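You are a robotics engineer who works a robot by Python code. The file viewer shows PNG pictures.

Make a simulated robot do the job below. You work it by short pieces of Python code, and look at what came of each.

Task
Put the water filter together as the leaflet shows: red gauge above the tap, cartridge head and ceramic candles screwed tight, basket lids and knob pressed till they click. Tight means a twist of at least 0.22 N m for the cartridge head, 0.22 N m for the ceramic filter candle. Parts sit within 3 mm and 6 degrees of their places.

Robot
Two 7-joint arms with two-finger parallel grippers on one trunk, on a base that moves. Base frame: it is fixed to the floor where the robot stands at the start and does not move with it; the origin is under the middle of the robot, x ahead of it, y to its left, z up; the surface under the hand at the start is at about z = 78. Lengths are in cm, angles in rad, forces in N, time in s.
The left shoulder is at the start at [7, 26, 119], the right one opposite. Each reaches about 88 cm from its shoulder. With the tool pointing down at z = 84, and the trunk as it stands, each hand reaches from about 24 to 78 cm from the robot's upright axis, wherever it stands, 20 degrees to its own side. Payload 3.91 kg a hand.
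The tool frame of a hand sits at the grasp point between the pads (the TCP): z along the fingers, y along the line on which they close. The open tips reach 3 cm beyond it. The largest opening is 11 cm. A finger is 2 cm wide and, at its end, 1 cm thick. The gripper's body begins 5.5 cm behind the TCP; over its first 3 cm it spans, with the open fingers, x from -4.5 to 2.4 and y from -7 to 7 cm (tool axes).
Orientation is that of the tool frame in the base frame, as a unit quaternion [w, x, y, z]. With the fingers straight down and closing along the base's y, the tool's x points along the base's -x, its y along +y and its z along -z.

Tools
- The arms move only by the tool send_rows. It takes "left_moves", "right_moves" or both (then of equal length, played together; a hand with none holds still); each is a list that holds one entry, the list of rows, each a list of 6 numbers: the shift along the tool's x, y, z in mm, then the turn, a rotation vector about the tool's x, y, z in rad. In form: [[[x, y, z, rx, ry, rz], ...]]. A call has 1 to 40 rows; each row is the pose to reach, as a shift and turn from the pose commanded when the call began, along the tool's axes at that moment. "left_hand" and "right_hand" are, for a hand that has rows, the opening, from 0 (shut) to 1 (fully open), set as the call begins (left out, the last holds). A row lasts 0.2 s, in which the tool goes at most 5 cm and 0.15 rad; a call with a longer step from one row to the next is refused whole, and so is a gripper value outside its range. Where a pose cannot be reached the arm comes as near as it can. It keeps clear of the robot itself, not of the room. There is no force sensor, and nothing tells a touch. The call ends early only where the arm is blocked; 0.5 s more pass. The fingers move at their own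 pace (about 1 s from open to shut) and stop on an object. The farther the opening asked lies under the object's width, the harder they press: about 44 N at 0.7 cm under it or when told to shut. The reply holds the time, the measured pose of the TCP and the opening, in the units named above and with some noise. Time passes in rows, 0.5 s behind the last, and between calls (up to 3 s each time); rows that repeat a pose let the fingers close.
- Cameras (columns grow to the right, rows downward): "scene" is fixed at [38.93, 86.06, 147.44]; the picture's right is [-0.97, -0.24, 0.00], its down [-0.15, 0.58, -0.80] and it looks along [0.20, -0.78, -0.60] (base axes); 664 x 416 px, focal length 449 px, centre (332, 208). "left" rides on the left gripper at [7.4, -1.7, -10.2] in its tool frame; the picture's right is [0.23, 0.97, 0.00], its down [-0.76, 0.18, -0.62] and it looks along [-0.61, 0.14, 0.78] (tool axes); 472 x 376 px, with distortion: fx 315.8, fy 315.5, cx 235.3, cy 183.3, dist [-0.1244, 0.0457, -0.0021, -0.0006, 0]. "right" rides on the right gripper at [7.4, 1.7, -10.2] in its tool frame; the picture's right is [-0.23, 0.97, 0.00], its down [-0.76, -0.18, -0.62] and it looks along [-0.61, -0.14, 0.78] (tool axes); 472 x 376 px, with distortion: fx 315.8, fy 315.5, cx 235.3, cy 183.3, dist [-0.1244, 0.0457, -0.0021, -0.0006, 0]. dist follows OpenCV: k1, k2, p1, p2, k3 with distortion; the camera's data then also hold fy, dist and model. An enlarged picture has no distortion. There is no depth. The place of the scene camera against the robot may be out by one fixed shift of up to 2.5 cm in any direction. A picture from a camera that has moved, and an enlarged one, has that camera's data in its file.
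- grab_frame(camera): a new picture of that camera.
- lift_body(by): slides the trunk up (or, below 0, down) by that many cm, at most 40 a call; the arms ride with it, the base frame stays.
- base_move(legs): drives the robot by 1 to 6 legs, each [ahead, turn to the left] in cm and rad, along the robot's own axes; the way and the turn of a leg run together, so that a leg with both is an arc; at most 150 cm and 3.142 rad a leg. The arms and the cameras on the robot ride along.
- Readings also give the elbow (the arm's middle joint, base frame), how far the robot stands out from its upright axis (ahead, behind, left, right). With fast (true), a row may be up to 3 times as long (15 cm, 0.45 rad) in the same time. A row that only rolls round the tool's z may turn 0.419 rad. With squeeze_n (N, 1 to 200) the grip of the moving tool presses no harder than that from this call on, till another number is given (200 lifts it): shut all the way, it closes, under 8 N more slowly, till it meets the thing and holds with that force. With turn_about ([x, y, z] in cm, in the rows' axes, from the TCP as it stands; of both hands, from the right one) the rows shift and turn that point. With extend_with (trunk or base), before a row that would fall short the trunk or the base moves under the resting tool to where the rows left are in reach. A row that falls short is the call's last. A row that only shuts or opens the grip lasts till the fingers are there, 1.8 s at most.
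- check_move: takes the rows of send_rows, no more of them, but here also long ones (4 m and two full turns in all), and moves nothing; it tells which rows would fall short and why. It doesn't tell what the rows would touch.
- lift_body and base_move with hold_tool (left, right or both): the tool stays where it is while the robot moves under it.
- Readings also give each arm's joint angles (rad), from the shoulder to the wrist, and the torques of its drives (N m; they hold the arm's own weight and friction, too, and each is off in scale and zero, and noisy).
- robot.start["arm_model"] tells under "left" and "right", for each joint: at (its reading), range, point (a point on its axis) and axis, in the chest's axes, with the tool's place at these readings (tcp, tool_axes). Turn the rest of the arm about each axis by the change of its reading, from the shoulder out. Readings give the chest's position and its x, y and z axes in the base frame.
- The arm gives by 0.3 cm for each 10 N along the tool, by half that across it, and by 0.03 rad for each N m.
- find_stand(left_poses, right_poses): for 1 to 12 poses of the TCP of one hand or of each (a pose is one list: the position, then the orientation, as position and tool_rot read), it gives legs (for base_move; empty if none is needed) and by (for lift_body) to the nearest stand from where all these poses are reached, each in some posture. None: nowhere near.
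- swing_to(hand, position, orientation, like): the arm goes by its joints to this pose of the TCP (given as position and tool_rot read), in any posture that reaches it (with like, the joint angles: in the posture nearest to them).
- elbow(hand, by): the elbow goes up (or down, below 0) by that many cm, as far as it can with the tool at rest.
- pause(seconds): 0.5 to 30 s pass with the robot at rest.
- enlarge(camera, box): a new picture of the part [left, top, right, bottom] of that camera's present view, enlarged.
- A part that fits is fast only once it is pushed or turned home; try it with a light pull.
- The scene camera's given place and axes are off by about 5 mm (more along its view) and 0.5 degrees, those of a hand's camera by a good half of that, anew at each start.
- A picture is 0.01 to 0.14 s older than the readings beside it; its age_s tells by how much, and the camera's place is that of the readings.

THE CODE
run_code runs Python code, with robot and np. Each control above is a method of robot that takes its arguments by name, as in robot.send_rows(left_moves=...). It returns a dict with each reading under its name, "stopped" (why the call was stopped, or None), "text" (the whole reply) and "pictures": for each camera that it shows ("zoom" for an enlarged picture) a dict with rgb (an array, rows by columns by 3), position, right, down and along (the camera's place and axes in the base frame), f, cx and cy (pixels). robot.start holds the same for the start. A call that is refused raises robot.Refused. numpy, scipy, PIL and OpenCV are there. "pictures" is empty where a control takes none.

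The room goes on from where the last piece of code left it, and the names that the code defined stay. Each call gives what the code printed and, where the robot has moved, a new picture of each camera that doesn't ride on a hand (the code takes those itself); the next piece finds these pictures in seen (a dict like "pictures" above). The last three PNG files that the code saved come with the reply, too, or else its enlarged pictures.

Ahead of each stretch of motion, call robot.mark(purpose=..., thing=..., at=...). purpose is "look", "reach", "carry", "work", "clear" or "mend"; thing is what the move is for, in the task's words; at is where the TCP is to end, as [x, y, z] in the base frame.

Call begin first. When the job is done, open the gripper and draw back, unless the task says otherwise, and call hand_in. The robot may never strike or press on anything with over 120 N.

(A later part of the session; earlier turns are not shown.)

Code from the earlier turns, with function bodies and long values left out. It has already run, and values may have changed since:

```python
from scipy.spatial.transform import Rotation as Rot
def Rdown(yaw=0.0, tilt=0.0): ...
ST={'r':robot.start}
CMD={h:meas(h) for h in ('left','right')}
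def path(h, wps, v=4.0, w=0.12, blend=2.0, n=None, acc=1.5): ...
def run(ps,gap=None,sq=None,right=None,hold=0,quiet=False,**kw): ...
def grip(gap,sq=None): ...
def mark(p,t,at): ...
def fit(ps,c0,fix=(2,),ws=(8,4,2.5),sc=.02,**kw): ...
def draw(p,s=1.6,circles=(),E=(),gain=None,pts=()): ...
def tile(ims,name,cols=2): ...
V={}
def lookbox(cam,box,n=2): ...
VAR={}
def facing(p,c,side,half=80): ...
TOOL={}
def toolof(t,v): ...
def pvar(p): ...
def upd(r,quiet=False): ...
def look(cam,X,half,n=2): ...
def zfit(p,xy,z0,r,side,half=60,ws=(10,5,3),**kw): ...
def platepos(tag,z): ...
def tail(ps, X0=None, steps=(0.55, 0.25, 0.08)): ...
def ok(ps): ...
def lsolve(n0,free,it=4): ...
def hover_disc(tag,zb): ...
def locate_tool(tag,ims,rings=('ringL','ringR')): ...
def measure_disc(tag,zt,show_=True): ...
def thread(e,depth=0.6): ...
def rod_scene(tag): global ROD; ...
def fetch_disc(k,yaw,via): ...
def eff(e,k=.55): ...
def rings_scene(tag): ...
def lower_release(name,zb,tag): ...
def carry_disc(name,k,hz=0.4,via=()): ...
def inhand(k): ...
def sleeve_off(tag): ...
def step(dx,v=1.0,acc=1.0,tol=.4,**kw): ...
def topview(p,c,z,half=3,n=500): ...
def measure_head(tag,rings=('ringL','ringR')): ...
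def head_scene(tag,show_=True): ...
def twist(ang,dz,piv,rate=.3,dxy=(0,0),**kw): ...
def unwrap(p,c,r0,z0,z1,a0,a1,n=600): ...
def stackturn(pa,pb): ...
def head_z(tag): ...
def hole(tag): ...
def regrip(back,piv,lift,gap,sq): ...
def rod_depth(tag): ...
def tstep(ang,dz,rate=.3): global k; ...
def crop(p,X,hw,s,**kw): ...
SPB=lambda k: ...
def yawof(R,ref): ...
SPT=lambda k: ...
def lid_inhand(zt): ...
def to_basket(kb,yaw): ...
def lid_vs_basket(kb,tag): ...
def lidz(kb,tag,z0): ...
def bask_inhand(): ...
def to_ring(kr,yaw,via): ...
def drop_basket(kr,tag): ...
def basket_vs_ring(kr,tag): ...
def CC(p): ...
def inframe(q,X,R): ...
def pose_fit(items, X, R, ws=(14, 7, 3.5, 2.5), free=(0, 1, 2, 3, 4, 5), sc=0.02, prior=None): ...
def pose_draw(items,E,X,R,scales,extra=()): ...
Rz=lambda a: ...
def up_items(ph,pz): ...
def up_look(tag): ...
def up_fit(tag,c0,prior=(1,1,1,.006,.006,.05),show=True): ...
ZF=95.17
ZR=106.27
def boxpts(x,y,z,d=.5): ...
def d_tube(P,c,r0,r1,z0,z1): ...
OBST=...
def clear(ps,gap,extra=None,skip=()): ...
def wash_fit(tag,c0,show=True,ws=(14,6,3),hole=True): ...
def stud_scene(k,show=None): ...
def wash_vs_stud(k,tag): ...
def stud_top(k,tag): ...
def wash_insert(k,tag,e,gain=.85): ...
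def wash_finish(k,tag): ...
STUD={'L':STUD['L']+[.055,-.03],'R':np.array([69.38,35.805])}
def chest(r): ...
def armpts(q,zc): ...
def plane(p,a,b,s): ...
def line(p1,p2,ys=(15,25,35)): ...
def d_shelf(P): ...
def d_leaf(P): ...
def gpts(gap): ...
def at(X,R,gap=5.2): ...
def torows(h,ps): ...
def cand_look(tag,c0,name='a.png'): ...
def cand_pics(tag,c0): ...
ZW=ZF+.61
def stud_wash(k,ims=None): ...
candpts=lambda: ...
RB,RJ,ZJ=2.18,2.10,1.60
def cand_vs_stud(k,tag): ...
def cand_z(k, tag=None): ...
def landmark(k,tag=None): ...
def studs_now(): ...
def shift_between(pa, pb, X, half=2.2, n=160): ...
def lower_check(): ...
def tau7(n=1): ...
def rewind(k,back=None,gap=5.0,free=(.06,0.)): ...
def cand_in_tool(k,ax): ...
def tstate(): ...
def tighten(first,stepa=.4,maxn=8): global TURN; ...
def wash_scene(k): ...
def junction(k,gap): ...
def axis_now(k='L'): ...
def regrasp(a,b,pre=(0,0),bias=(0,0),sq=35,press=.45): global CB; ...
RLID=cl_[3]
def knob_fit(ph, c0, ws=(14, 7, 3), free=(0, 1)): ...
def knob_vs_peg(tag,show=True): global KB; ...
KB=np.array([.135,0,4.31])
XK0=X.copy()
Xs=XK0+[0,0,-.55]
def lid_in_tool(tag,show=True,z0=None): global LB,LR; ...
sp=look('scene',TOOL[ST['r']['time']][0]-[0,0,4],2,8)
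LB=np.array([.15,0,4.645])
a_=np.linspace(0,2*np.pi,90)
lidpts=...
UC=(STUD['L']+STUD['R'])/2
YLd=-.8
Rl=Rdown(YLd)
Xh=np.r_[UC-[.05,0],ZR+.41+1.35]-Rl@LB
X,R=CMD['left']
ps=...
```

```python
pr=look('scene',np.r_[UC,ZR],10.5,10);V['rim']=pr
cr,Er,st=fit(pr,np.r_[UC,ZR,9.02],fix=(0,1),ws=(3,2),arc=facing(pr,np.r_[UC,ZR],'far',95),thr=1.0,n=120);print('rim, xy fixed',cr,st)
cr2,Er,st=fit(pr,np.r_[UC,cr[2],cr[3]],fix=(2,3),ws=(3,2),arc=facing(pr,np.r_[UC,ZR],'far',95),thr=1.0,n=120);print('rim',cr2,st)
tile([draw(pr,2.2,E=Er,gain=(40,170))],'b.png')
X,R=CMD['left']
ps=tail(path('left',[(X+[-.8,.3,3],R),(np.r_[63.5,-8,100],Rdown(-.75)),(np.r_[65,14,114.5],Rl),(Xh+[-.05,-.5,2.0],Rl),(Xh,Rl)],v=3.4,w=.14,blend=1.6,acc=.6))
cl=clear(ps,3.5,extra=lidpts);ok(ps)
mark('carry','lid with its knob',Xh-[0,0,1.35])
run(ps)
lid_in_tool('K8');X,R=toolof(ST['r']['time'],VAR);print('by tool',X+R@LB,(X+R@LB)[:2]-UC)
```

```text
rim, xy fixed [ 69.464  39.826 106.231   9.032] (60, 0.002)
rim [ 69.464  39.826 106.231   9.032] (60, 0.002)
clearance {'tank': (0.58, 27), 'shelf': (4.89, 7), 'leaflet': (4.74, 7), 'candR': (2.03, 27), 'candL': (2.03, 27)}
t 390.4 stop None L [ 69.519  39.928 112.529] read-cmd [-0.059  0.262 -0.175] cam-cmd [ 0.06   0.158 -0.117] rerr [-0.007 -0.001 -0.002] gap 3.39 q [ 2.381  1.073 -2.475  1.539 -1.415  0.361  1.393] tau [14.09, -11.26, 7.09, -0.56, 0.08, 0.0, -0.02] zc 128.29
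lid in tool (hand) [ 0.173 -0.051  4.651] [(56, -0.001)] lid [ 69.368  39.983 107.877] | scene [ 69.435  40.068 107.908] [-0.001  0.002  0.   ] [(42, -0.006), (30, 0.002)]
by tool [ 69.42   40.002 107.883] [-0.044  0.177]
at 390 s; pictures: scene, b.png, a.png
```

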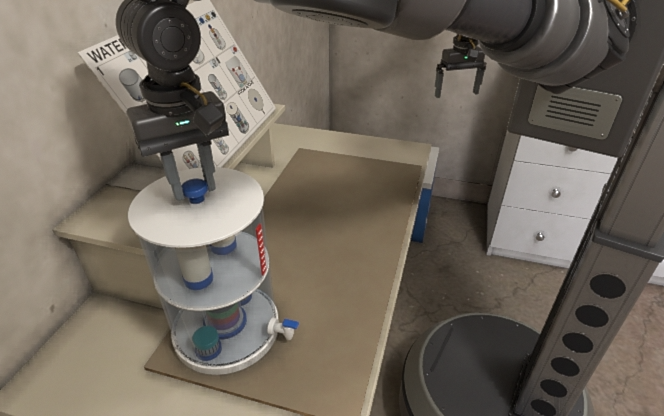

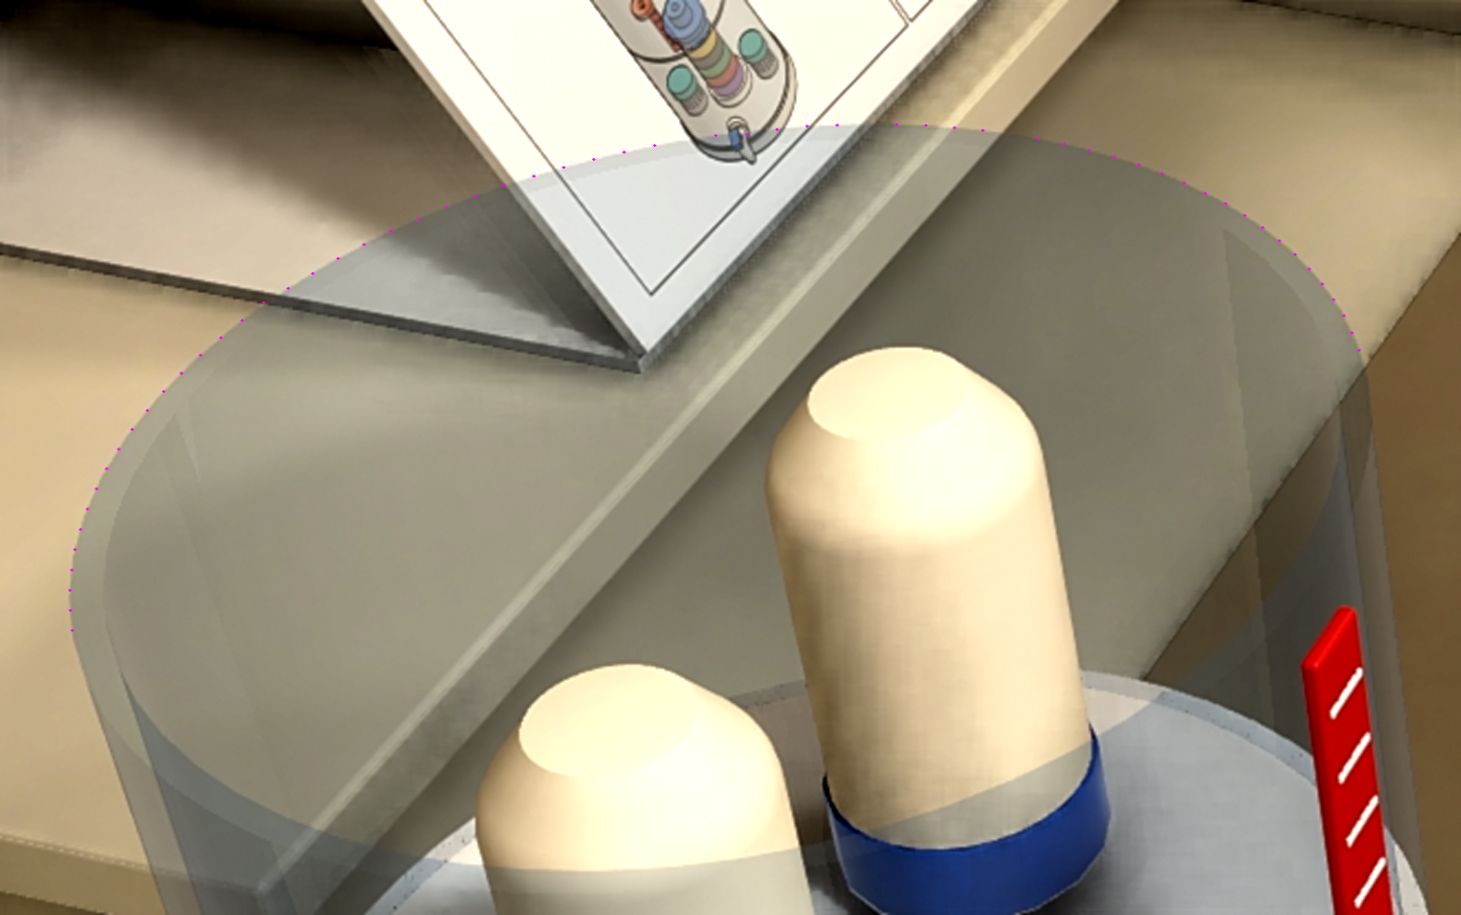

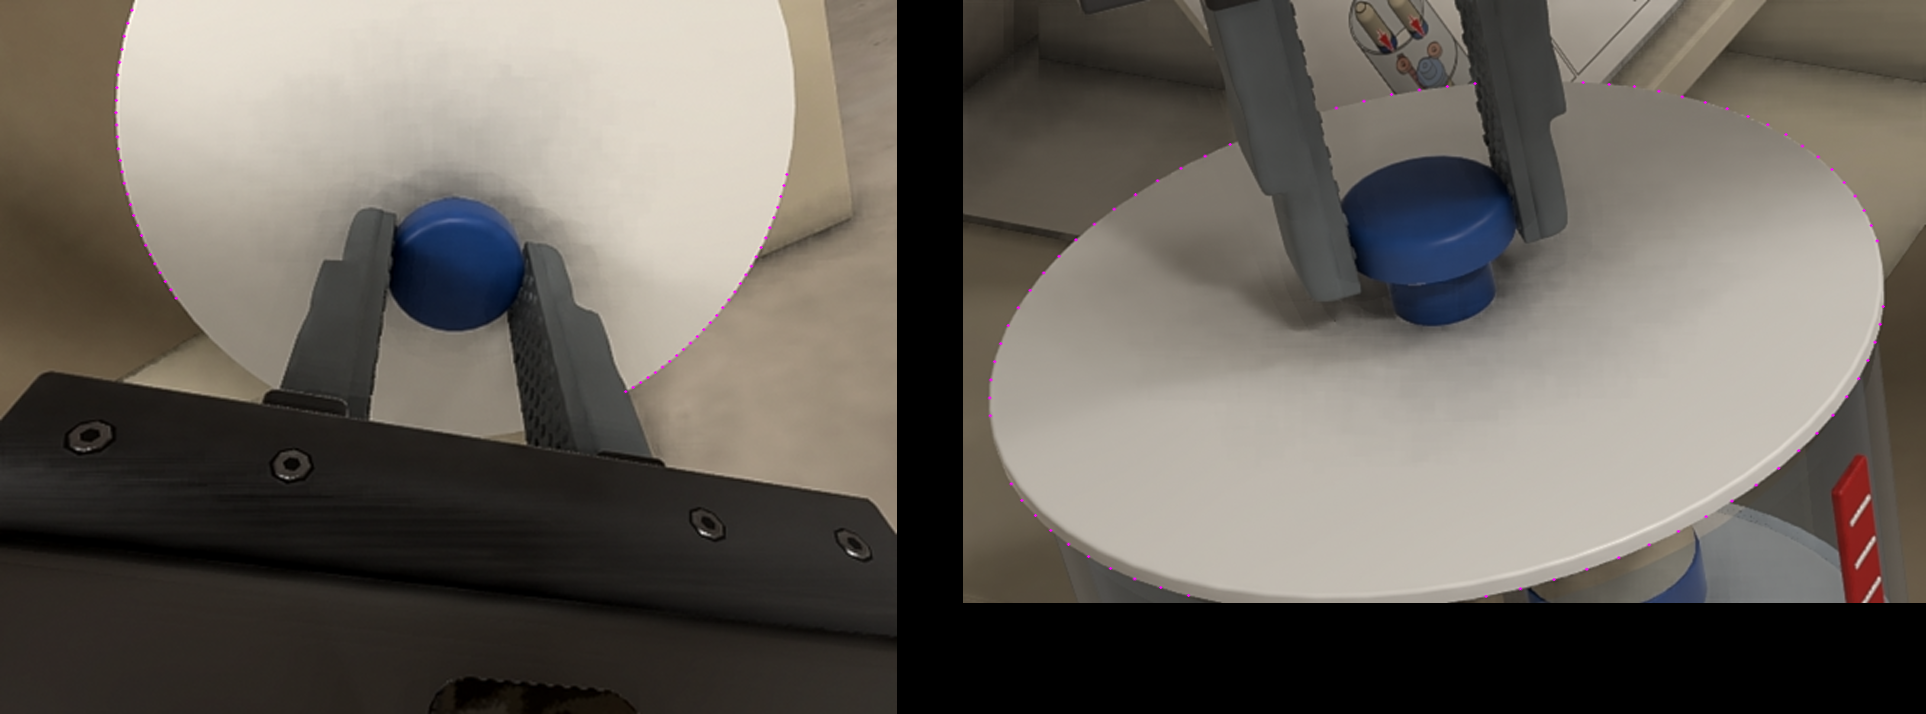

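```python
X,R=CMD['left'];d=np.array([.03,-.16,0])
run([(X+d*f+[0,0,-z],R) for f,z in((.7,.08),(1,.2),(1,.45),(1,.8),(1,1.1),(1,1.3))])
lid_in_tool('K9');X,R=toolof(ST['r']['time'],VAR);print('by tool',X+R@LB,(X+R@LB)[:2]-UC)
```

```text
t 391.8 stop None L [ 69.63   39.719 111.658] read-cmd [0.061 0.172 0.275] cam-cmd [0.1   0.15  0.291] rerr [-0.013 -0.002 -0.003] gap 3.39 q [ 2.356  1.077 -2.466  1.543 -1.398  0.358  1.401] tau [11.04, -8.9, 5.46, -0.77, 0.51, 0.08, -0.02] zc 128.34
lid in tool (hand) [-0.226 -0.118  4.642] [(56, -0.001)] lid [ 69.709  39.412 107.02 ] | scene [ 69.524  39.614 107.037] [-0.046 -0.024  0.   ] [(42, 0.004), (25, 0.005)]
by tool [ 69.533  39.765 107.012] [ 0.069 -0.06 ]
at 392 s; pictures: scene, a.png
```

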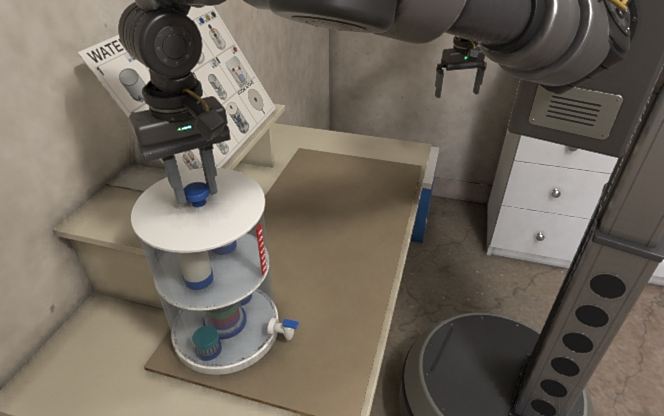

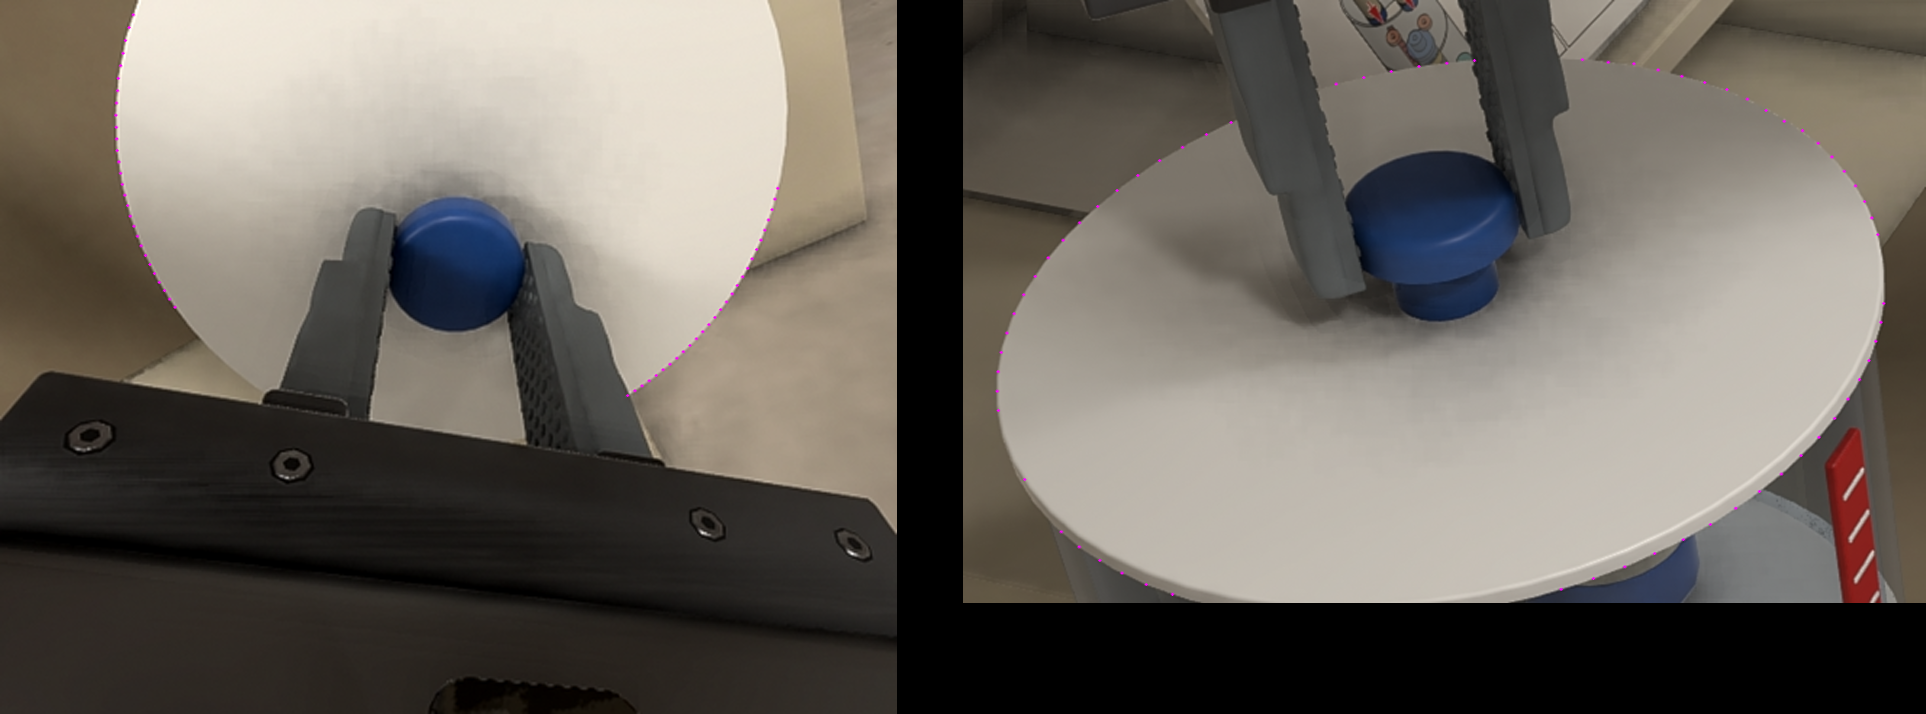

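```python
X,R=CMD['left']
mark('mend','lid with its knob',X+[-.07,.17,-.1])
run([(X+[0,.02,.3],R),(X+[-.04,.1,.45],R),(X+[-.07,.17,.45],R)])
def lid_scene(tag,c0=None,show=True):
    X,R=toolof(ST['r']['time'],VAR);c0=X+R@LB if c0 is None else c0
    sp=look('scene',c0-[0,0,.8],11.5,8);V[tag,'s']=sp
    its2=[(sp,[0,0,0,RLID],('far',95),dict(n=90),1),(sp,[0,0,-.41,RLID],('near',75),dict(n=90,pol=-1),1)]
    Xs_,Rs_,Es,rep2=pose_fit(its2,c0,np.eye(3),ws=(16,8,4,2),free=(0,1,2,3,4),prior=[1,1,.1,.1,.1,.1])
    ck,Ek,st=fit(sp,np.r_[Xs_+Rs_@[0,0,.31],1.07],fix=(0,1,3),ws=(6,3),arc=facing(sp,Xs_,'near',60),pol=(1,.5,-.6),n=60)
    print('lid',Xs_,'off',Xs_[:2]-UC,'tilt',Rot.from_matrix(Rs_).as_rotvec(),rep2,'knob foot over rim plane',round(ck[2]-Xs_[2],3),'| by tool',c0)
    if show: tile([draw(sp,2.2,E=Es+Ek)],'a.png')
    return Xs_,Rs_
Xl,Rl_=lid_scene('K10')
```

```text
t 392.6 stop None L [ 69.502  39.76  111.643] read-cmd [ 0.001  0.092 -0.195] cam-cmd [ 0.045 -0.027 -0.17 ] rerr [-0.006 -0.003 -0.004] gap 3.39 q [ 2.361  1.08  -2.466  1.55  -1.403  0.349  1.403] tau [13.51, -9.76, 6.46, -1.13, 0.05, -0.11, -0.12] zc 128.28
lid [ 69.516  39.769 107.11 ] off [ 0.051 -0.057] tilt [-0.037 -0.027  0.   ] [(42, -0.002), (36, 0.001)] knob foot over rim plane 0.279 | by tool [ 69.413  39.842 106.997]
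at 393 s; pictures: scene, a.png
```

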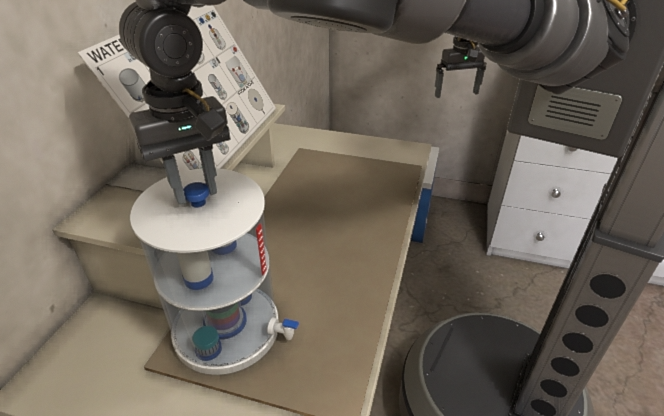

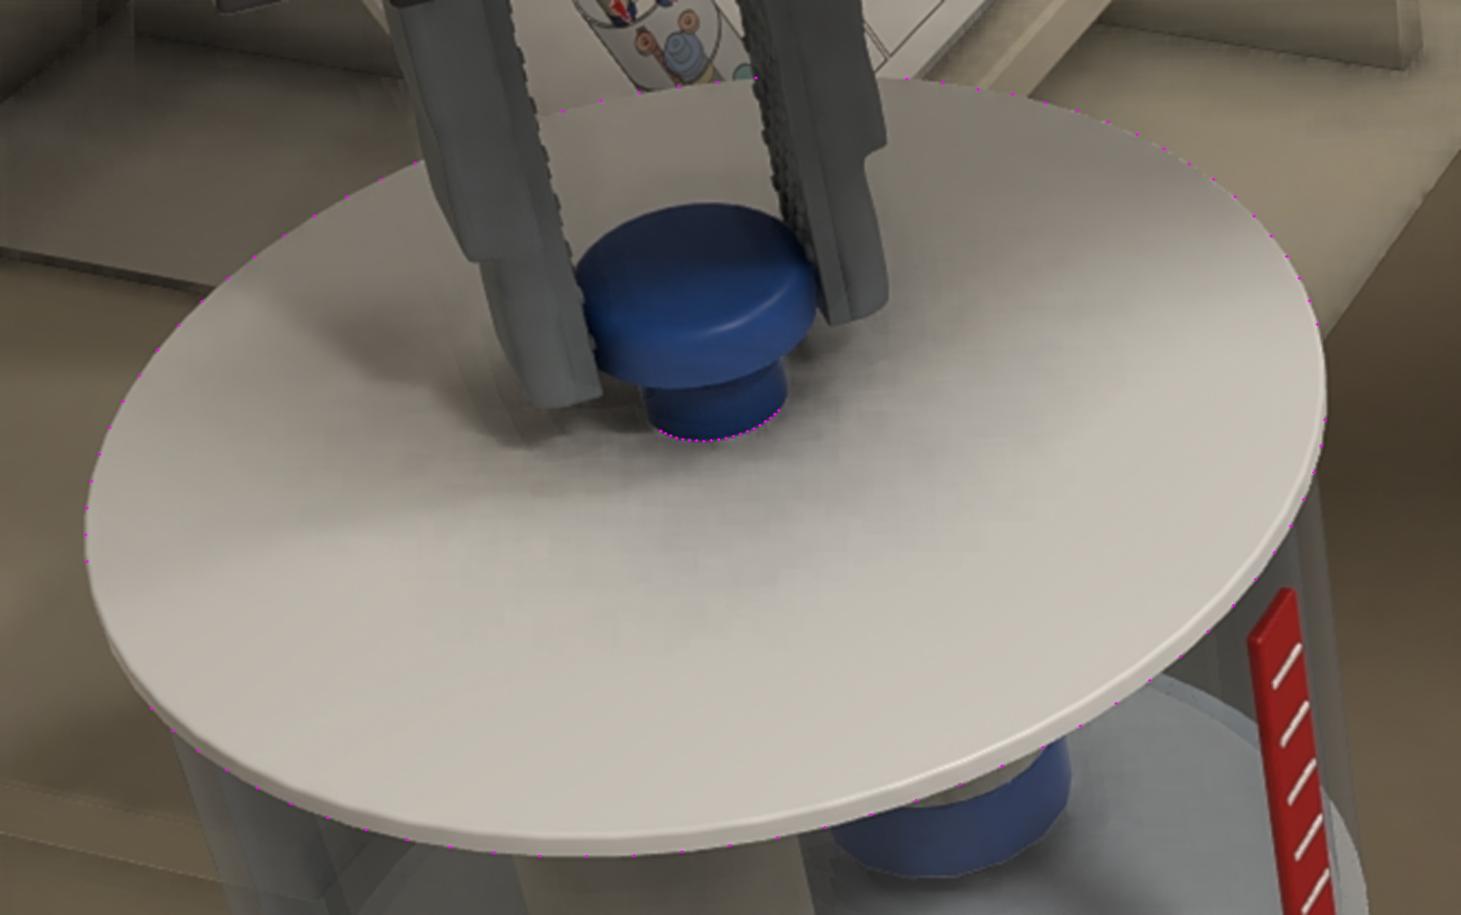

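```python
X,R=CMD['left'];piv=np.array([.14,0,2.3]);A=X+R@piv;rv=np.array([.034,.025,0]);ps=[]
for f,g,z in((.4,.6,0),(.8,1,.08),(1,1,.22),(1,1,.42),(1,1,.58)):
    Rn=Rot.from_rotvec(rv*f).as_matrix()@R;ps.append((A+np.array([-.0,.05,0])*g+[0,0,-z]-Rn@piv,Rn))
run(ps)
X,R=toolof(ST['r']['time'],VAR)
Xl,Rl_=lid_scene('K11',c0=np.r_[UC,X[2]-4.645])
```

```text
t 394.0 stop None L [ 69.504  39.697 111.267] read-cmd [-0.016  0.01  -0.017] cam-cmd [-0.047 -0.016  0.077] rerr [-0.006  0.002 -0.003] gap 3.39 q [ 2.332  1.049 -2.47   1.534 -1.414  0.351  1.407] tau [13.79, -9.64, 6.82, -1.23, -0.04, -0.08, -0.21] zc 128.29
lid [ 69.392  39.916 106.641] off [-0.072  0.091] tilt [-0.003  0.     0.   ] [(42, -0.003), (37, 0.003)] knob foot over rim plane 0.322 | by tool [ 69.464  39.826 106.622]
at 394 s; pictures: scene, a.png
```

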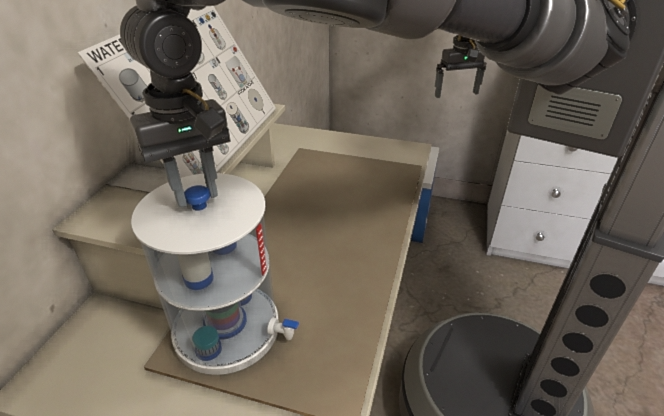

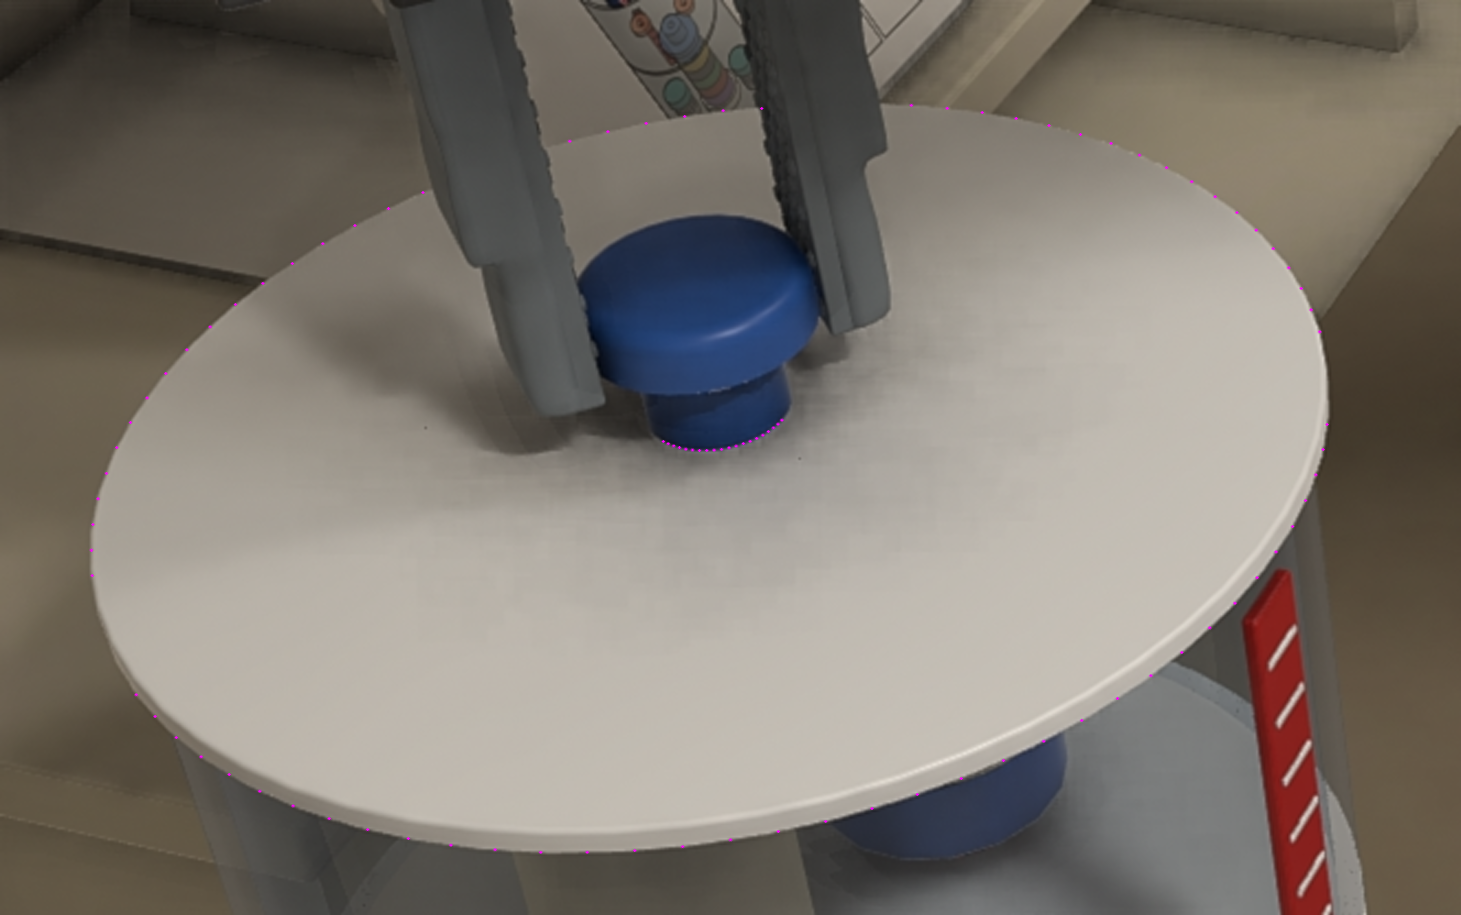

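```python
X,R=CMD['left']
mark('work','knob',X)
run([(X+[0,0,-z],R) for z in(.35,.7,1.0)])
Xl,Rl_=lid_scene('K12',c0=np.r_[69.39,39.92,106.64],show=False)
mark('clear','knob',X+[0,0,6])
run([(X+[0,0,-.4],R),(X+[0,0,-.03],R)])
grip(7.0)
Xl,Rl_=lid_scene('K13',c0=np.r_[69.39,39.92,106.64])
```

```text
t 394.9 stop None L [ 69.546  39.697 111.216] read-cmd [-0.066 -0.04   0.963] cam-cmd [0.085 0.033 0.996] rerr [-0.004 -0.001 -0.002] gap 3.39 q [ 2.321  1.047 -2.466  1.529 -1.41   0.347  1.407] tau [5.55, -7.38, 2.62, 2.02, 0.76, 0.91, -0.08] zc 128.33
lid [ 69.359  39.9   106.622] off [-0.106  0.075] tilt [ 0. -0.  0.] [(42, -0.002), (37, 0.002)] knob foot over rim plane 0.323 | by tool [ 69.39  39.92 106.64]
t 395.6 stop None L [ 69.626  39.653 111.235] read-cmd [ 0.124  0.    -0.037] cam-cmd [ 0.056 -0.093  0.092] rerr [-0.005 -0.002 -0.003] gap 3.39 q [ 2.325  1.049 -2.463  1.534 -1.417  0.347  1.41 ] tau [13.32, -9.1, 6.96, -1.26, 0.15, -0.01, -0.12] zc 128.12
t 396.4 stop None L [ 69.587  39.634 111.116] read-cmd [ 0.014 -0.06  -0.047] cam-cmd [ 0.087 -0.071 -0.135] rerr [-0.005  0.001 -0.003] gap 6.99 q [ 2.323  1.049 -2.461  1.534 -1.414  0.346  1.41 ] tau [14.0, -8.88, 6.82, -0.86, 0.04, -0.05, -0.08] zc 128.15
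lid [ 69.425  39.785 106.617] off [-0.039 -0.041] tilt [-0. -0.  0.] [(41, -0.003), (37, 0.001)] knob foot over rim plane 0.322 | by tool [ 69.39  39.92 106.64]
at 396 s; pictures: scene, a.png
```

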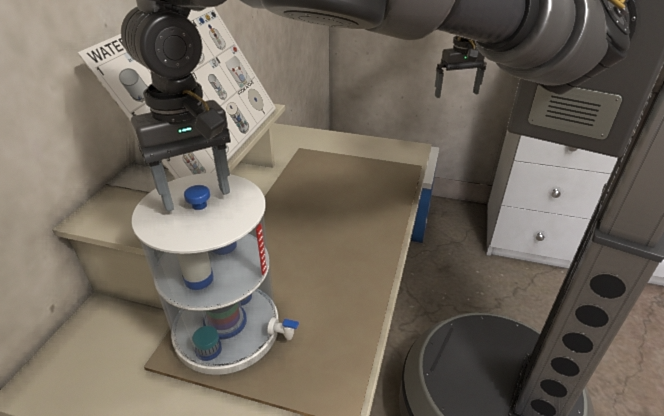

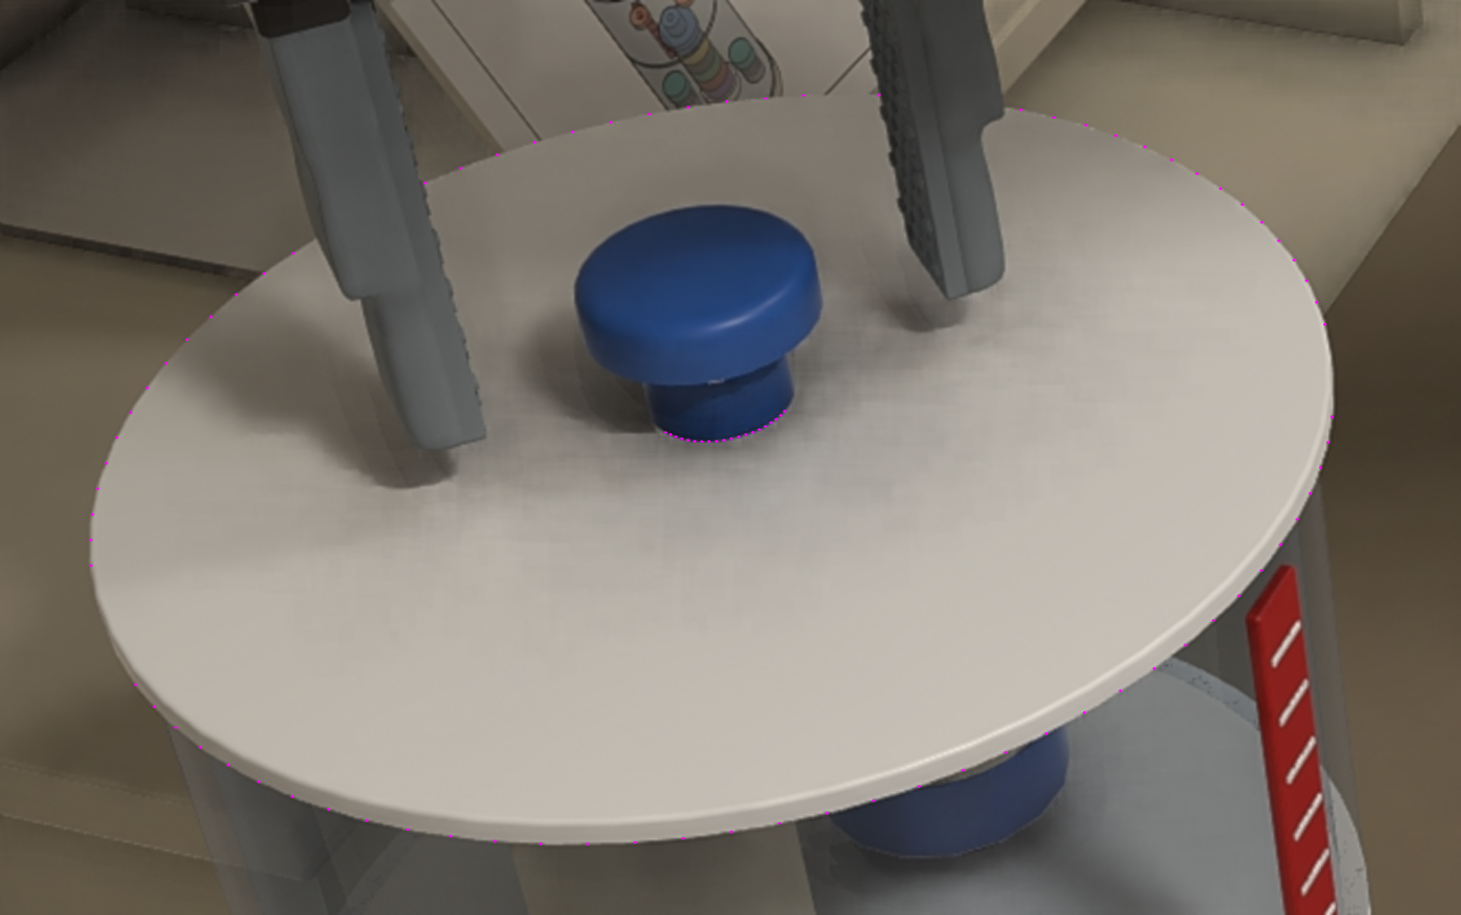

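```python
OBST['top']=lambda P:min(d_tube(P,UC,-1,9.4,106.2,107.0),d_tube(P,UC,-1,1.85,107,109.6))
X,R=CMD['left'];Xe=np.array([56,14,112.])
ps=path('left',[(X+[0,-.2,3.2],R),(X+[-4,-9,3.2],Rdown(-.9)),(Xe,Rdown(-1.0))],v=3.5,w=.12,blend=1.5,acc=.9)
clear(ps,11);ok(ps)
mark('clear','knob',Xe)
run(ps,gap=11)
Xl,Rl_=lid_scene('K14',c0=np.r_[69.42,39.79,106.62],show=False)
axis_now()
pL=lower_check()
pA=look('scene',np.r_[UC,93],26,4);pB=look('scene',np.r_[UC+[-3,0],86],13,6)
tile([draw(pA,2.2)],'a.png');tile([draw(pB,2.2,circles=[np.r_[VAR['ringL'],84.67,2.03],np.r_[VAR['ringR'],84.67,2.03]])],'b.png')
```

```text
clearance {'tank': (2.8, 0), 'shelf': (13.16, 0), 'leaflet': (16.49, 5), 'candR': (3.59, 0), 'candL': (3.73, 0), 'top': (1.25, 0)}
t 400.2 stop None L [ 55.903  14.168 112.152] read-cmd [-0.1   0.23  0.07] cam-cmd [-0.094  0.106  0.233] rerr [-0.002 -0.003 -0.004] gap 10.97 q [ 2.255  0.737 -2.135  2.307 -1.189  0.311  2.353] tau [14.33, -3.35, 5.14, -1.71, 0.1, -0.01, -0.03] zc 128.15
lid [ 69.43   39.774 106.606] off [-0.034 -0.052] tilt [-0.  0.  0.] [(48, -0.003), (38, 0.001)] knob foot over rim plane 0.325 | by tool [ 69.42  39.79 106.62]
upper tank off centre [0.293 0.061] line 91.05 spacing 7.78
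tap lever (array([-0.073,  0.325], dtype=float32), 0.434) basket L (array([ 0.01 , -0.002], dtype=float32), 0.921)
at 400 s; pictures: scene, a.png, b.png
```

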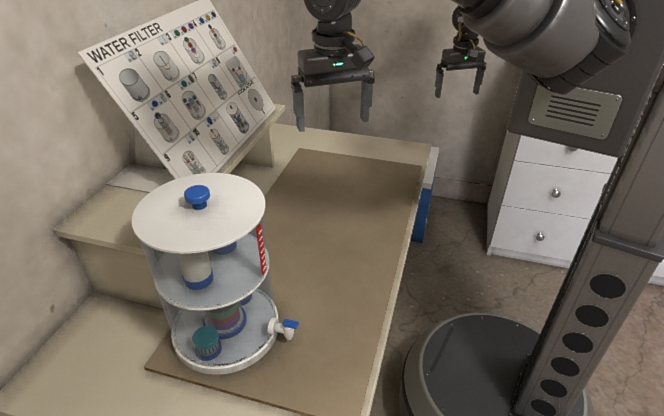

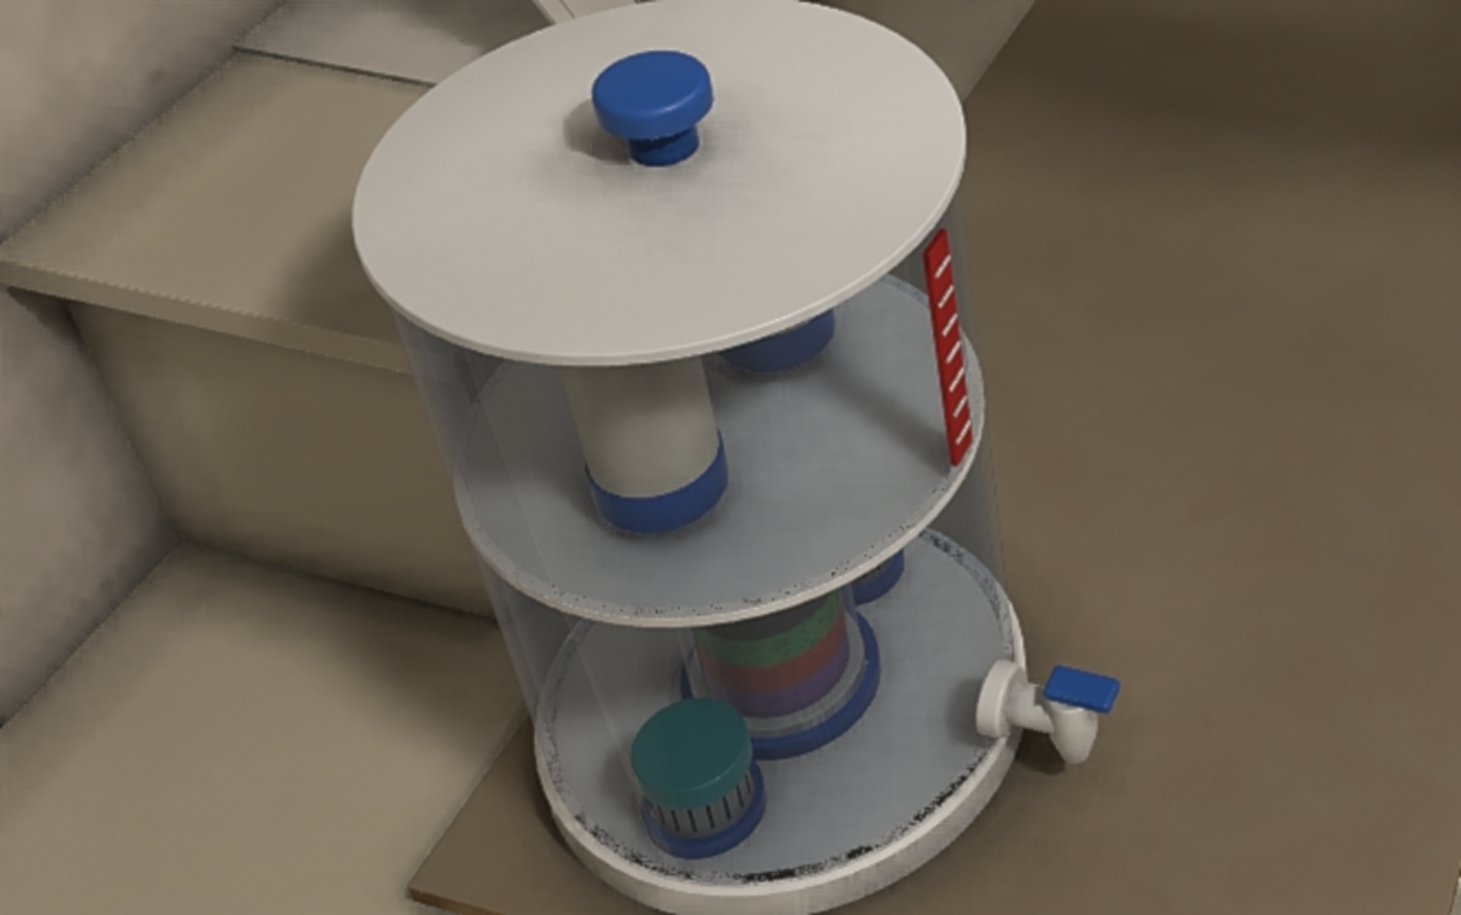

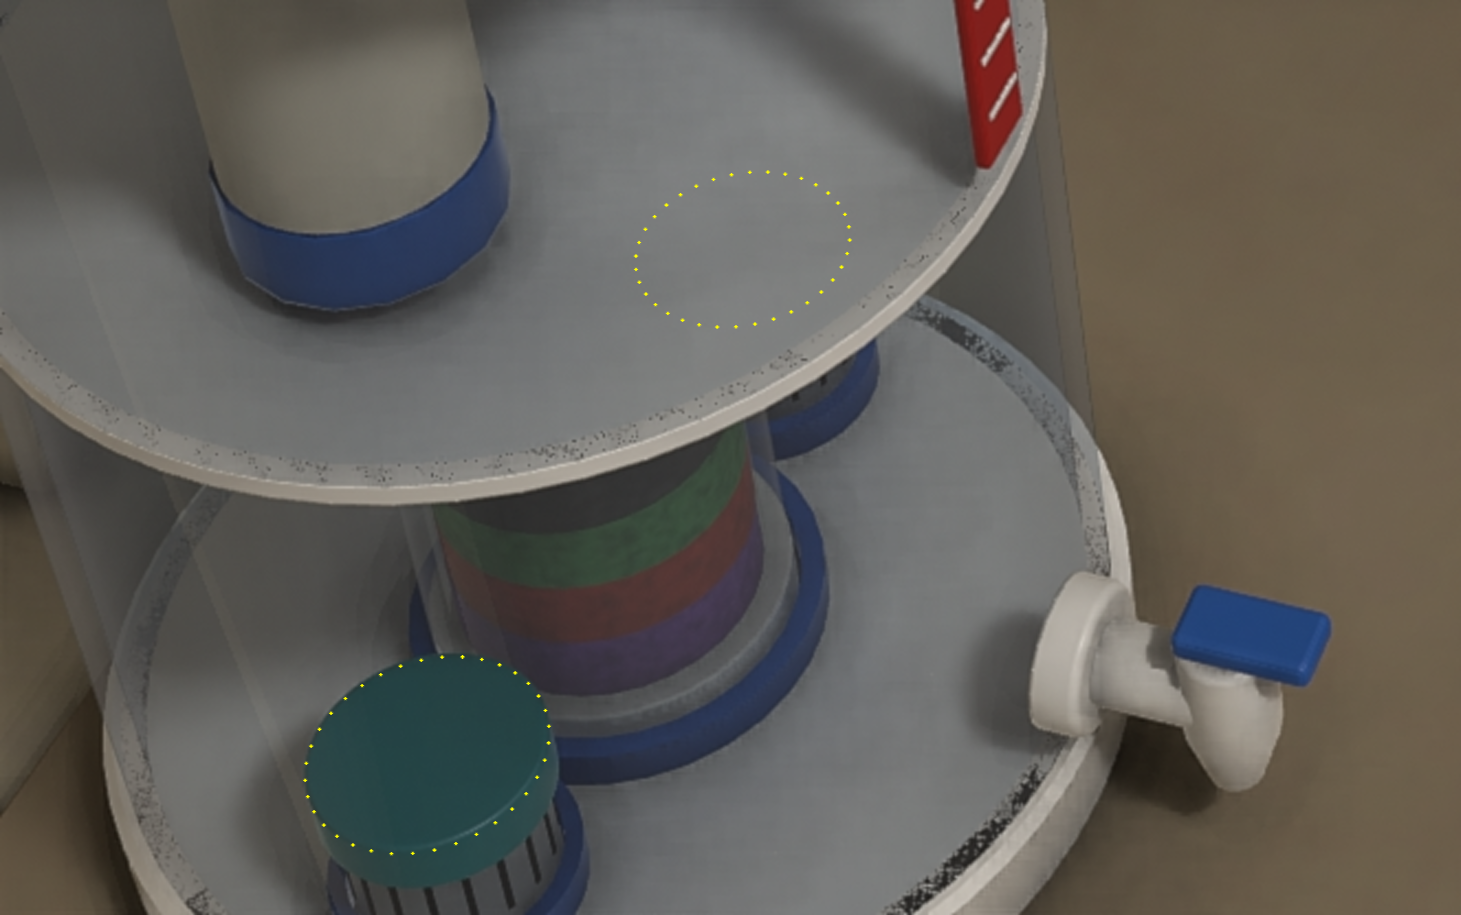

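```python
aL=junction('L',-.07);print('near candle moved',aL-STUD['L'])
out={}
for k in'RL':
    p=look('scene',np.r_[STUD[k],ZW],2,8);c=np.r_[STUD[k],ZW-.02,RB-.01]
    cb,E,st=fit(p,c,fix=(2,3),ws=(6,4,3),arc=facing(p,c,'near',55),pol=(1,.5,-.6),n=144);out[k]=cb[:2];print(k,'base',cb[:2],cb[:2]-STUD[k],st)
d=out['L']-out['R'];print('centre off',(out['L']+out['R'])/2-VAR['ring'],'gauge direction',np.degrees(np.arctan2(d[1],d[0]))+90,'spacing',np.linalg.norm(d))
ptap2=look('scene',[58,40.2,83.5],5,4);print('tap',shift_between(V['tap'],ptap2,np.array([56.8,40.3,85.1]),1.8))
pj=look('scene',np.r_[UC,94.0],10.5,10)
its=[(pj,[0,0,-.4,9.0],('near',75),dict(pol=-1),1)]
print('floor plate',pose_fit(its,np.r_[UC,ZF],np.eye(3),ws=(5,3),free=(0,1))[::3])
its=[(V['joint'],[0,0,-.4,9.0],('near',75),dict(pol=-1),1)]
print('same fit when it stood at (69.59,39.73):',pose_fit(its,np.r_[69.59,39.73,ZF],np.eye(3),ws=(5,3),free=(0,1))[::3])
tile([draw(V['tap'],1.4),draw(ptap2,1.4)],'a.png')
```

```text
near candle moved [-0.015 -0.035]
R base [69.297 35.785] [ 0.002 -0.04 ] (44, 0.01)
L base [69.614 43.781] [-0.019 -0.045] (45, 0.01)
centre off [ 0.059 -0.058] gauge direction 177.724316290505 spacing 8.00220629508051
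tap (array([0.013, 0.001], dtype=float32), 0.989)
floor plate (array([69.406, 39.873, 95.17 ]), [(25, 0.003)])
same fit when it stood at (69.59,39.73): (array([69.536, 39.82 , 95.17 ]), [(25, 0.002)])
at 400 s; pictures: a.png
```

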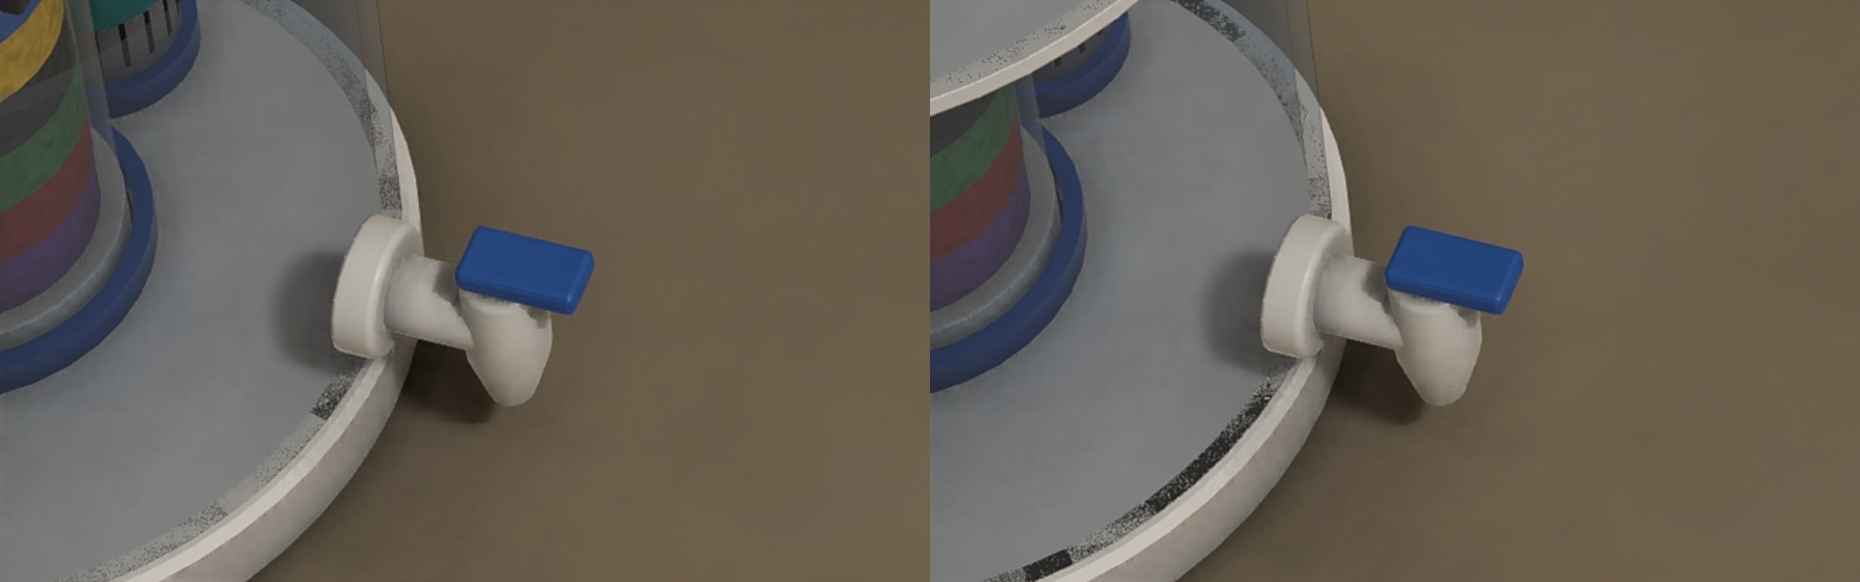

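Request:
hand_in()

```text
Handed in.
```

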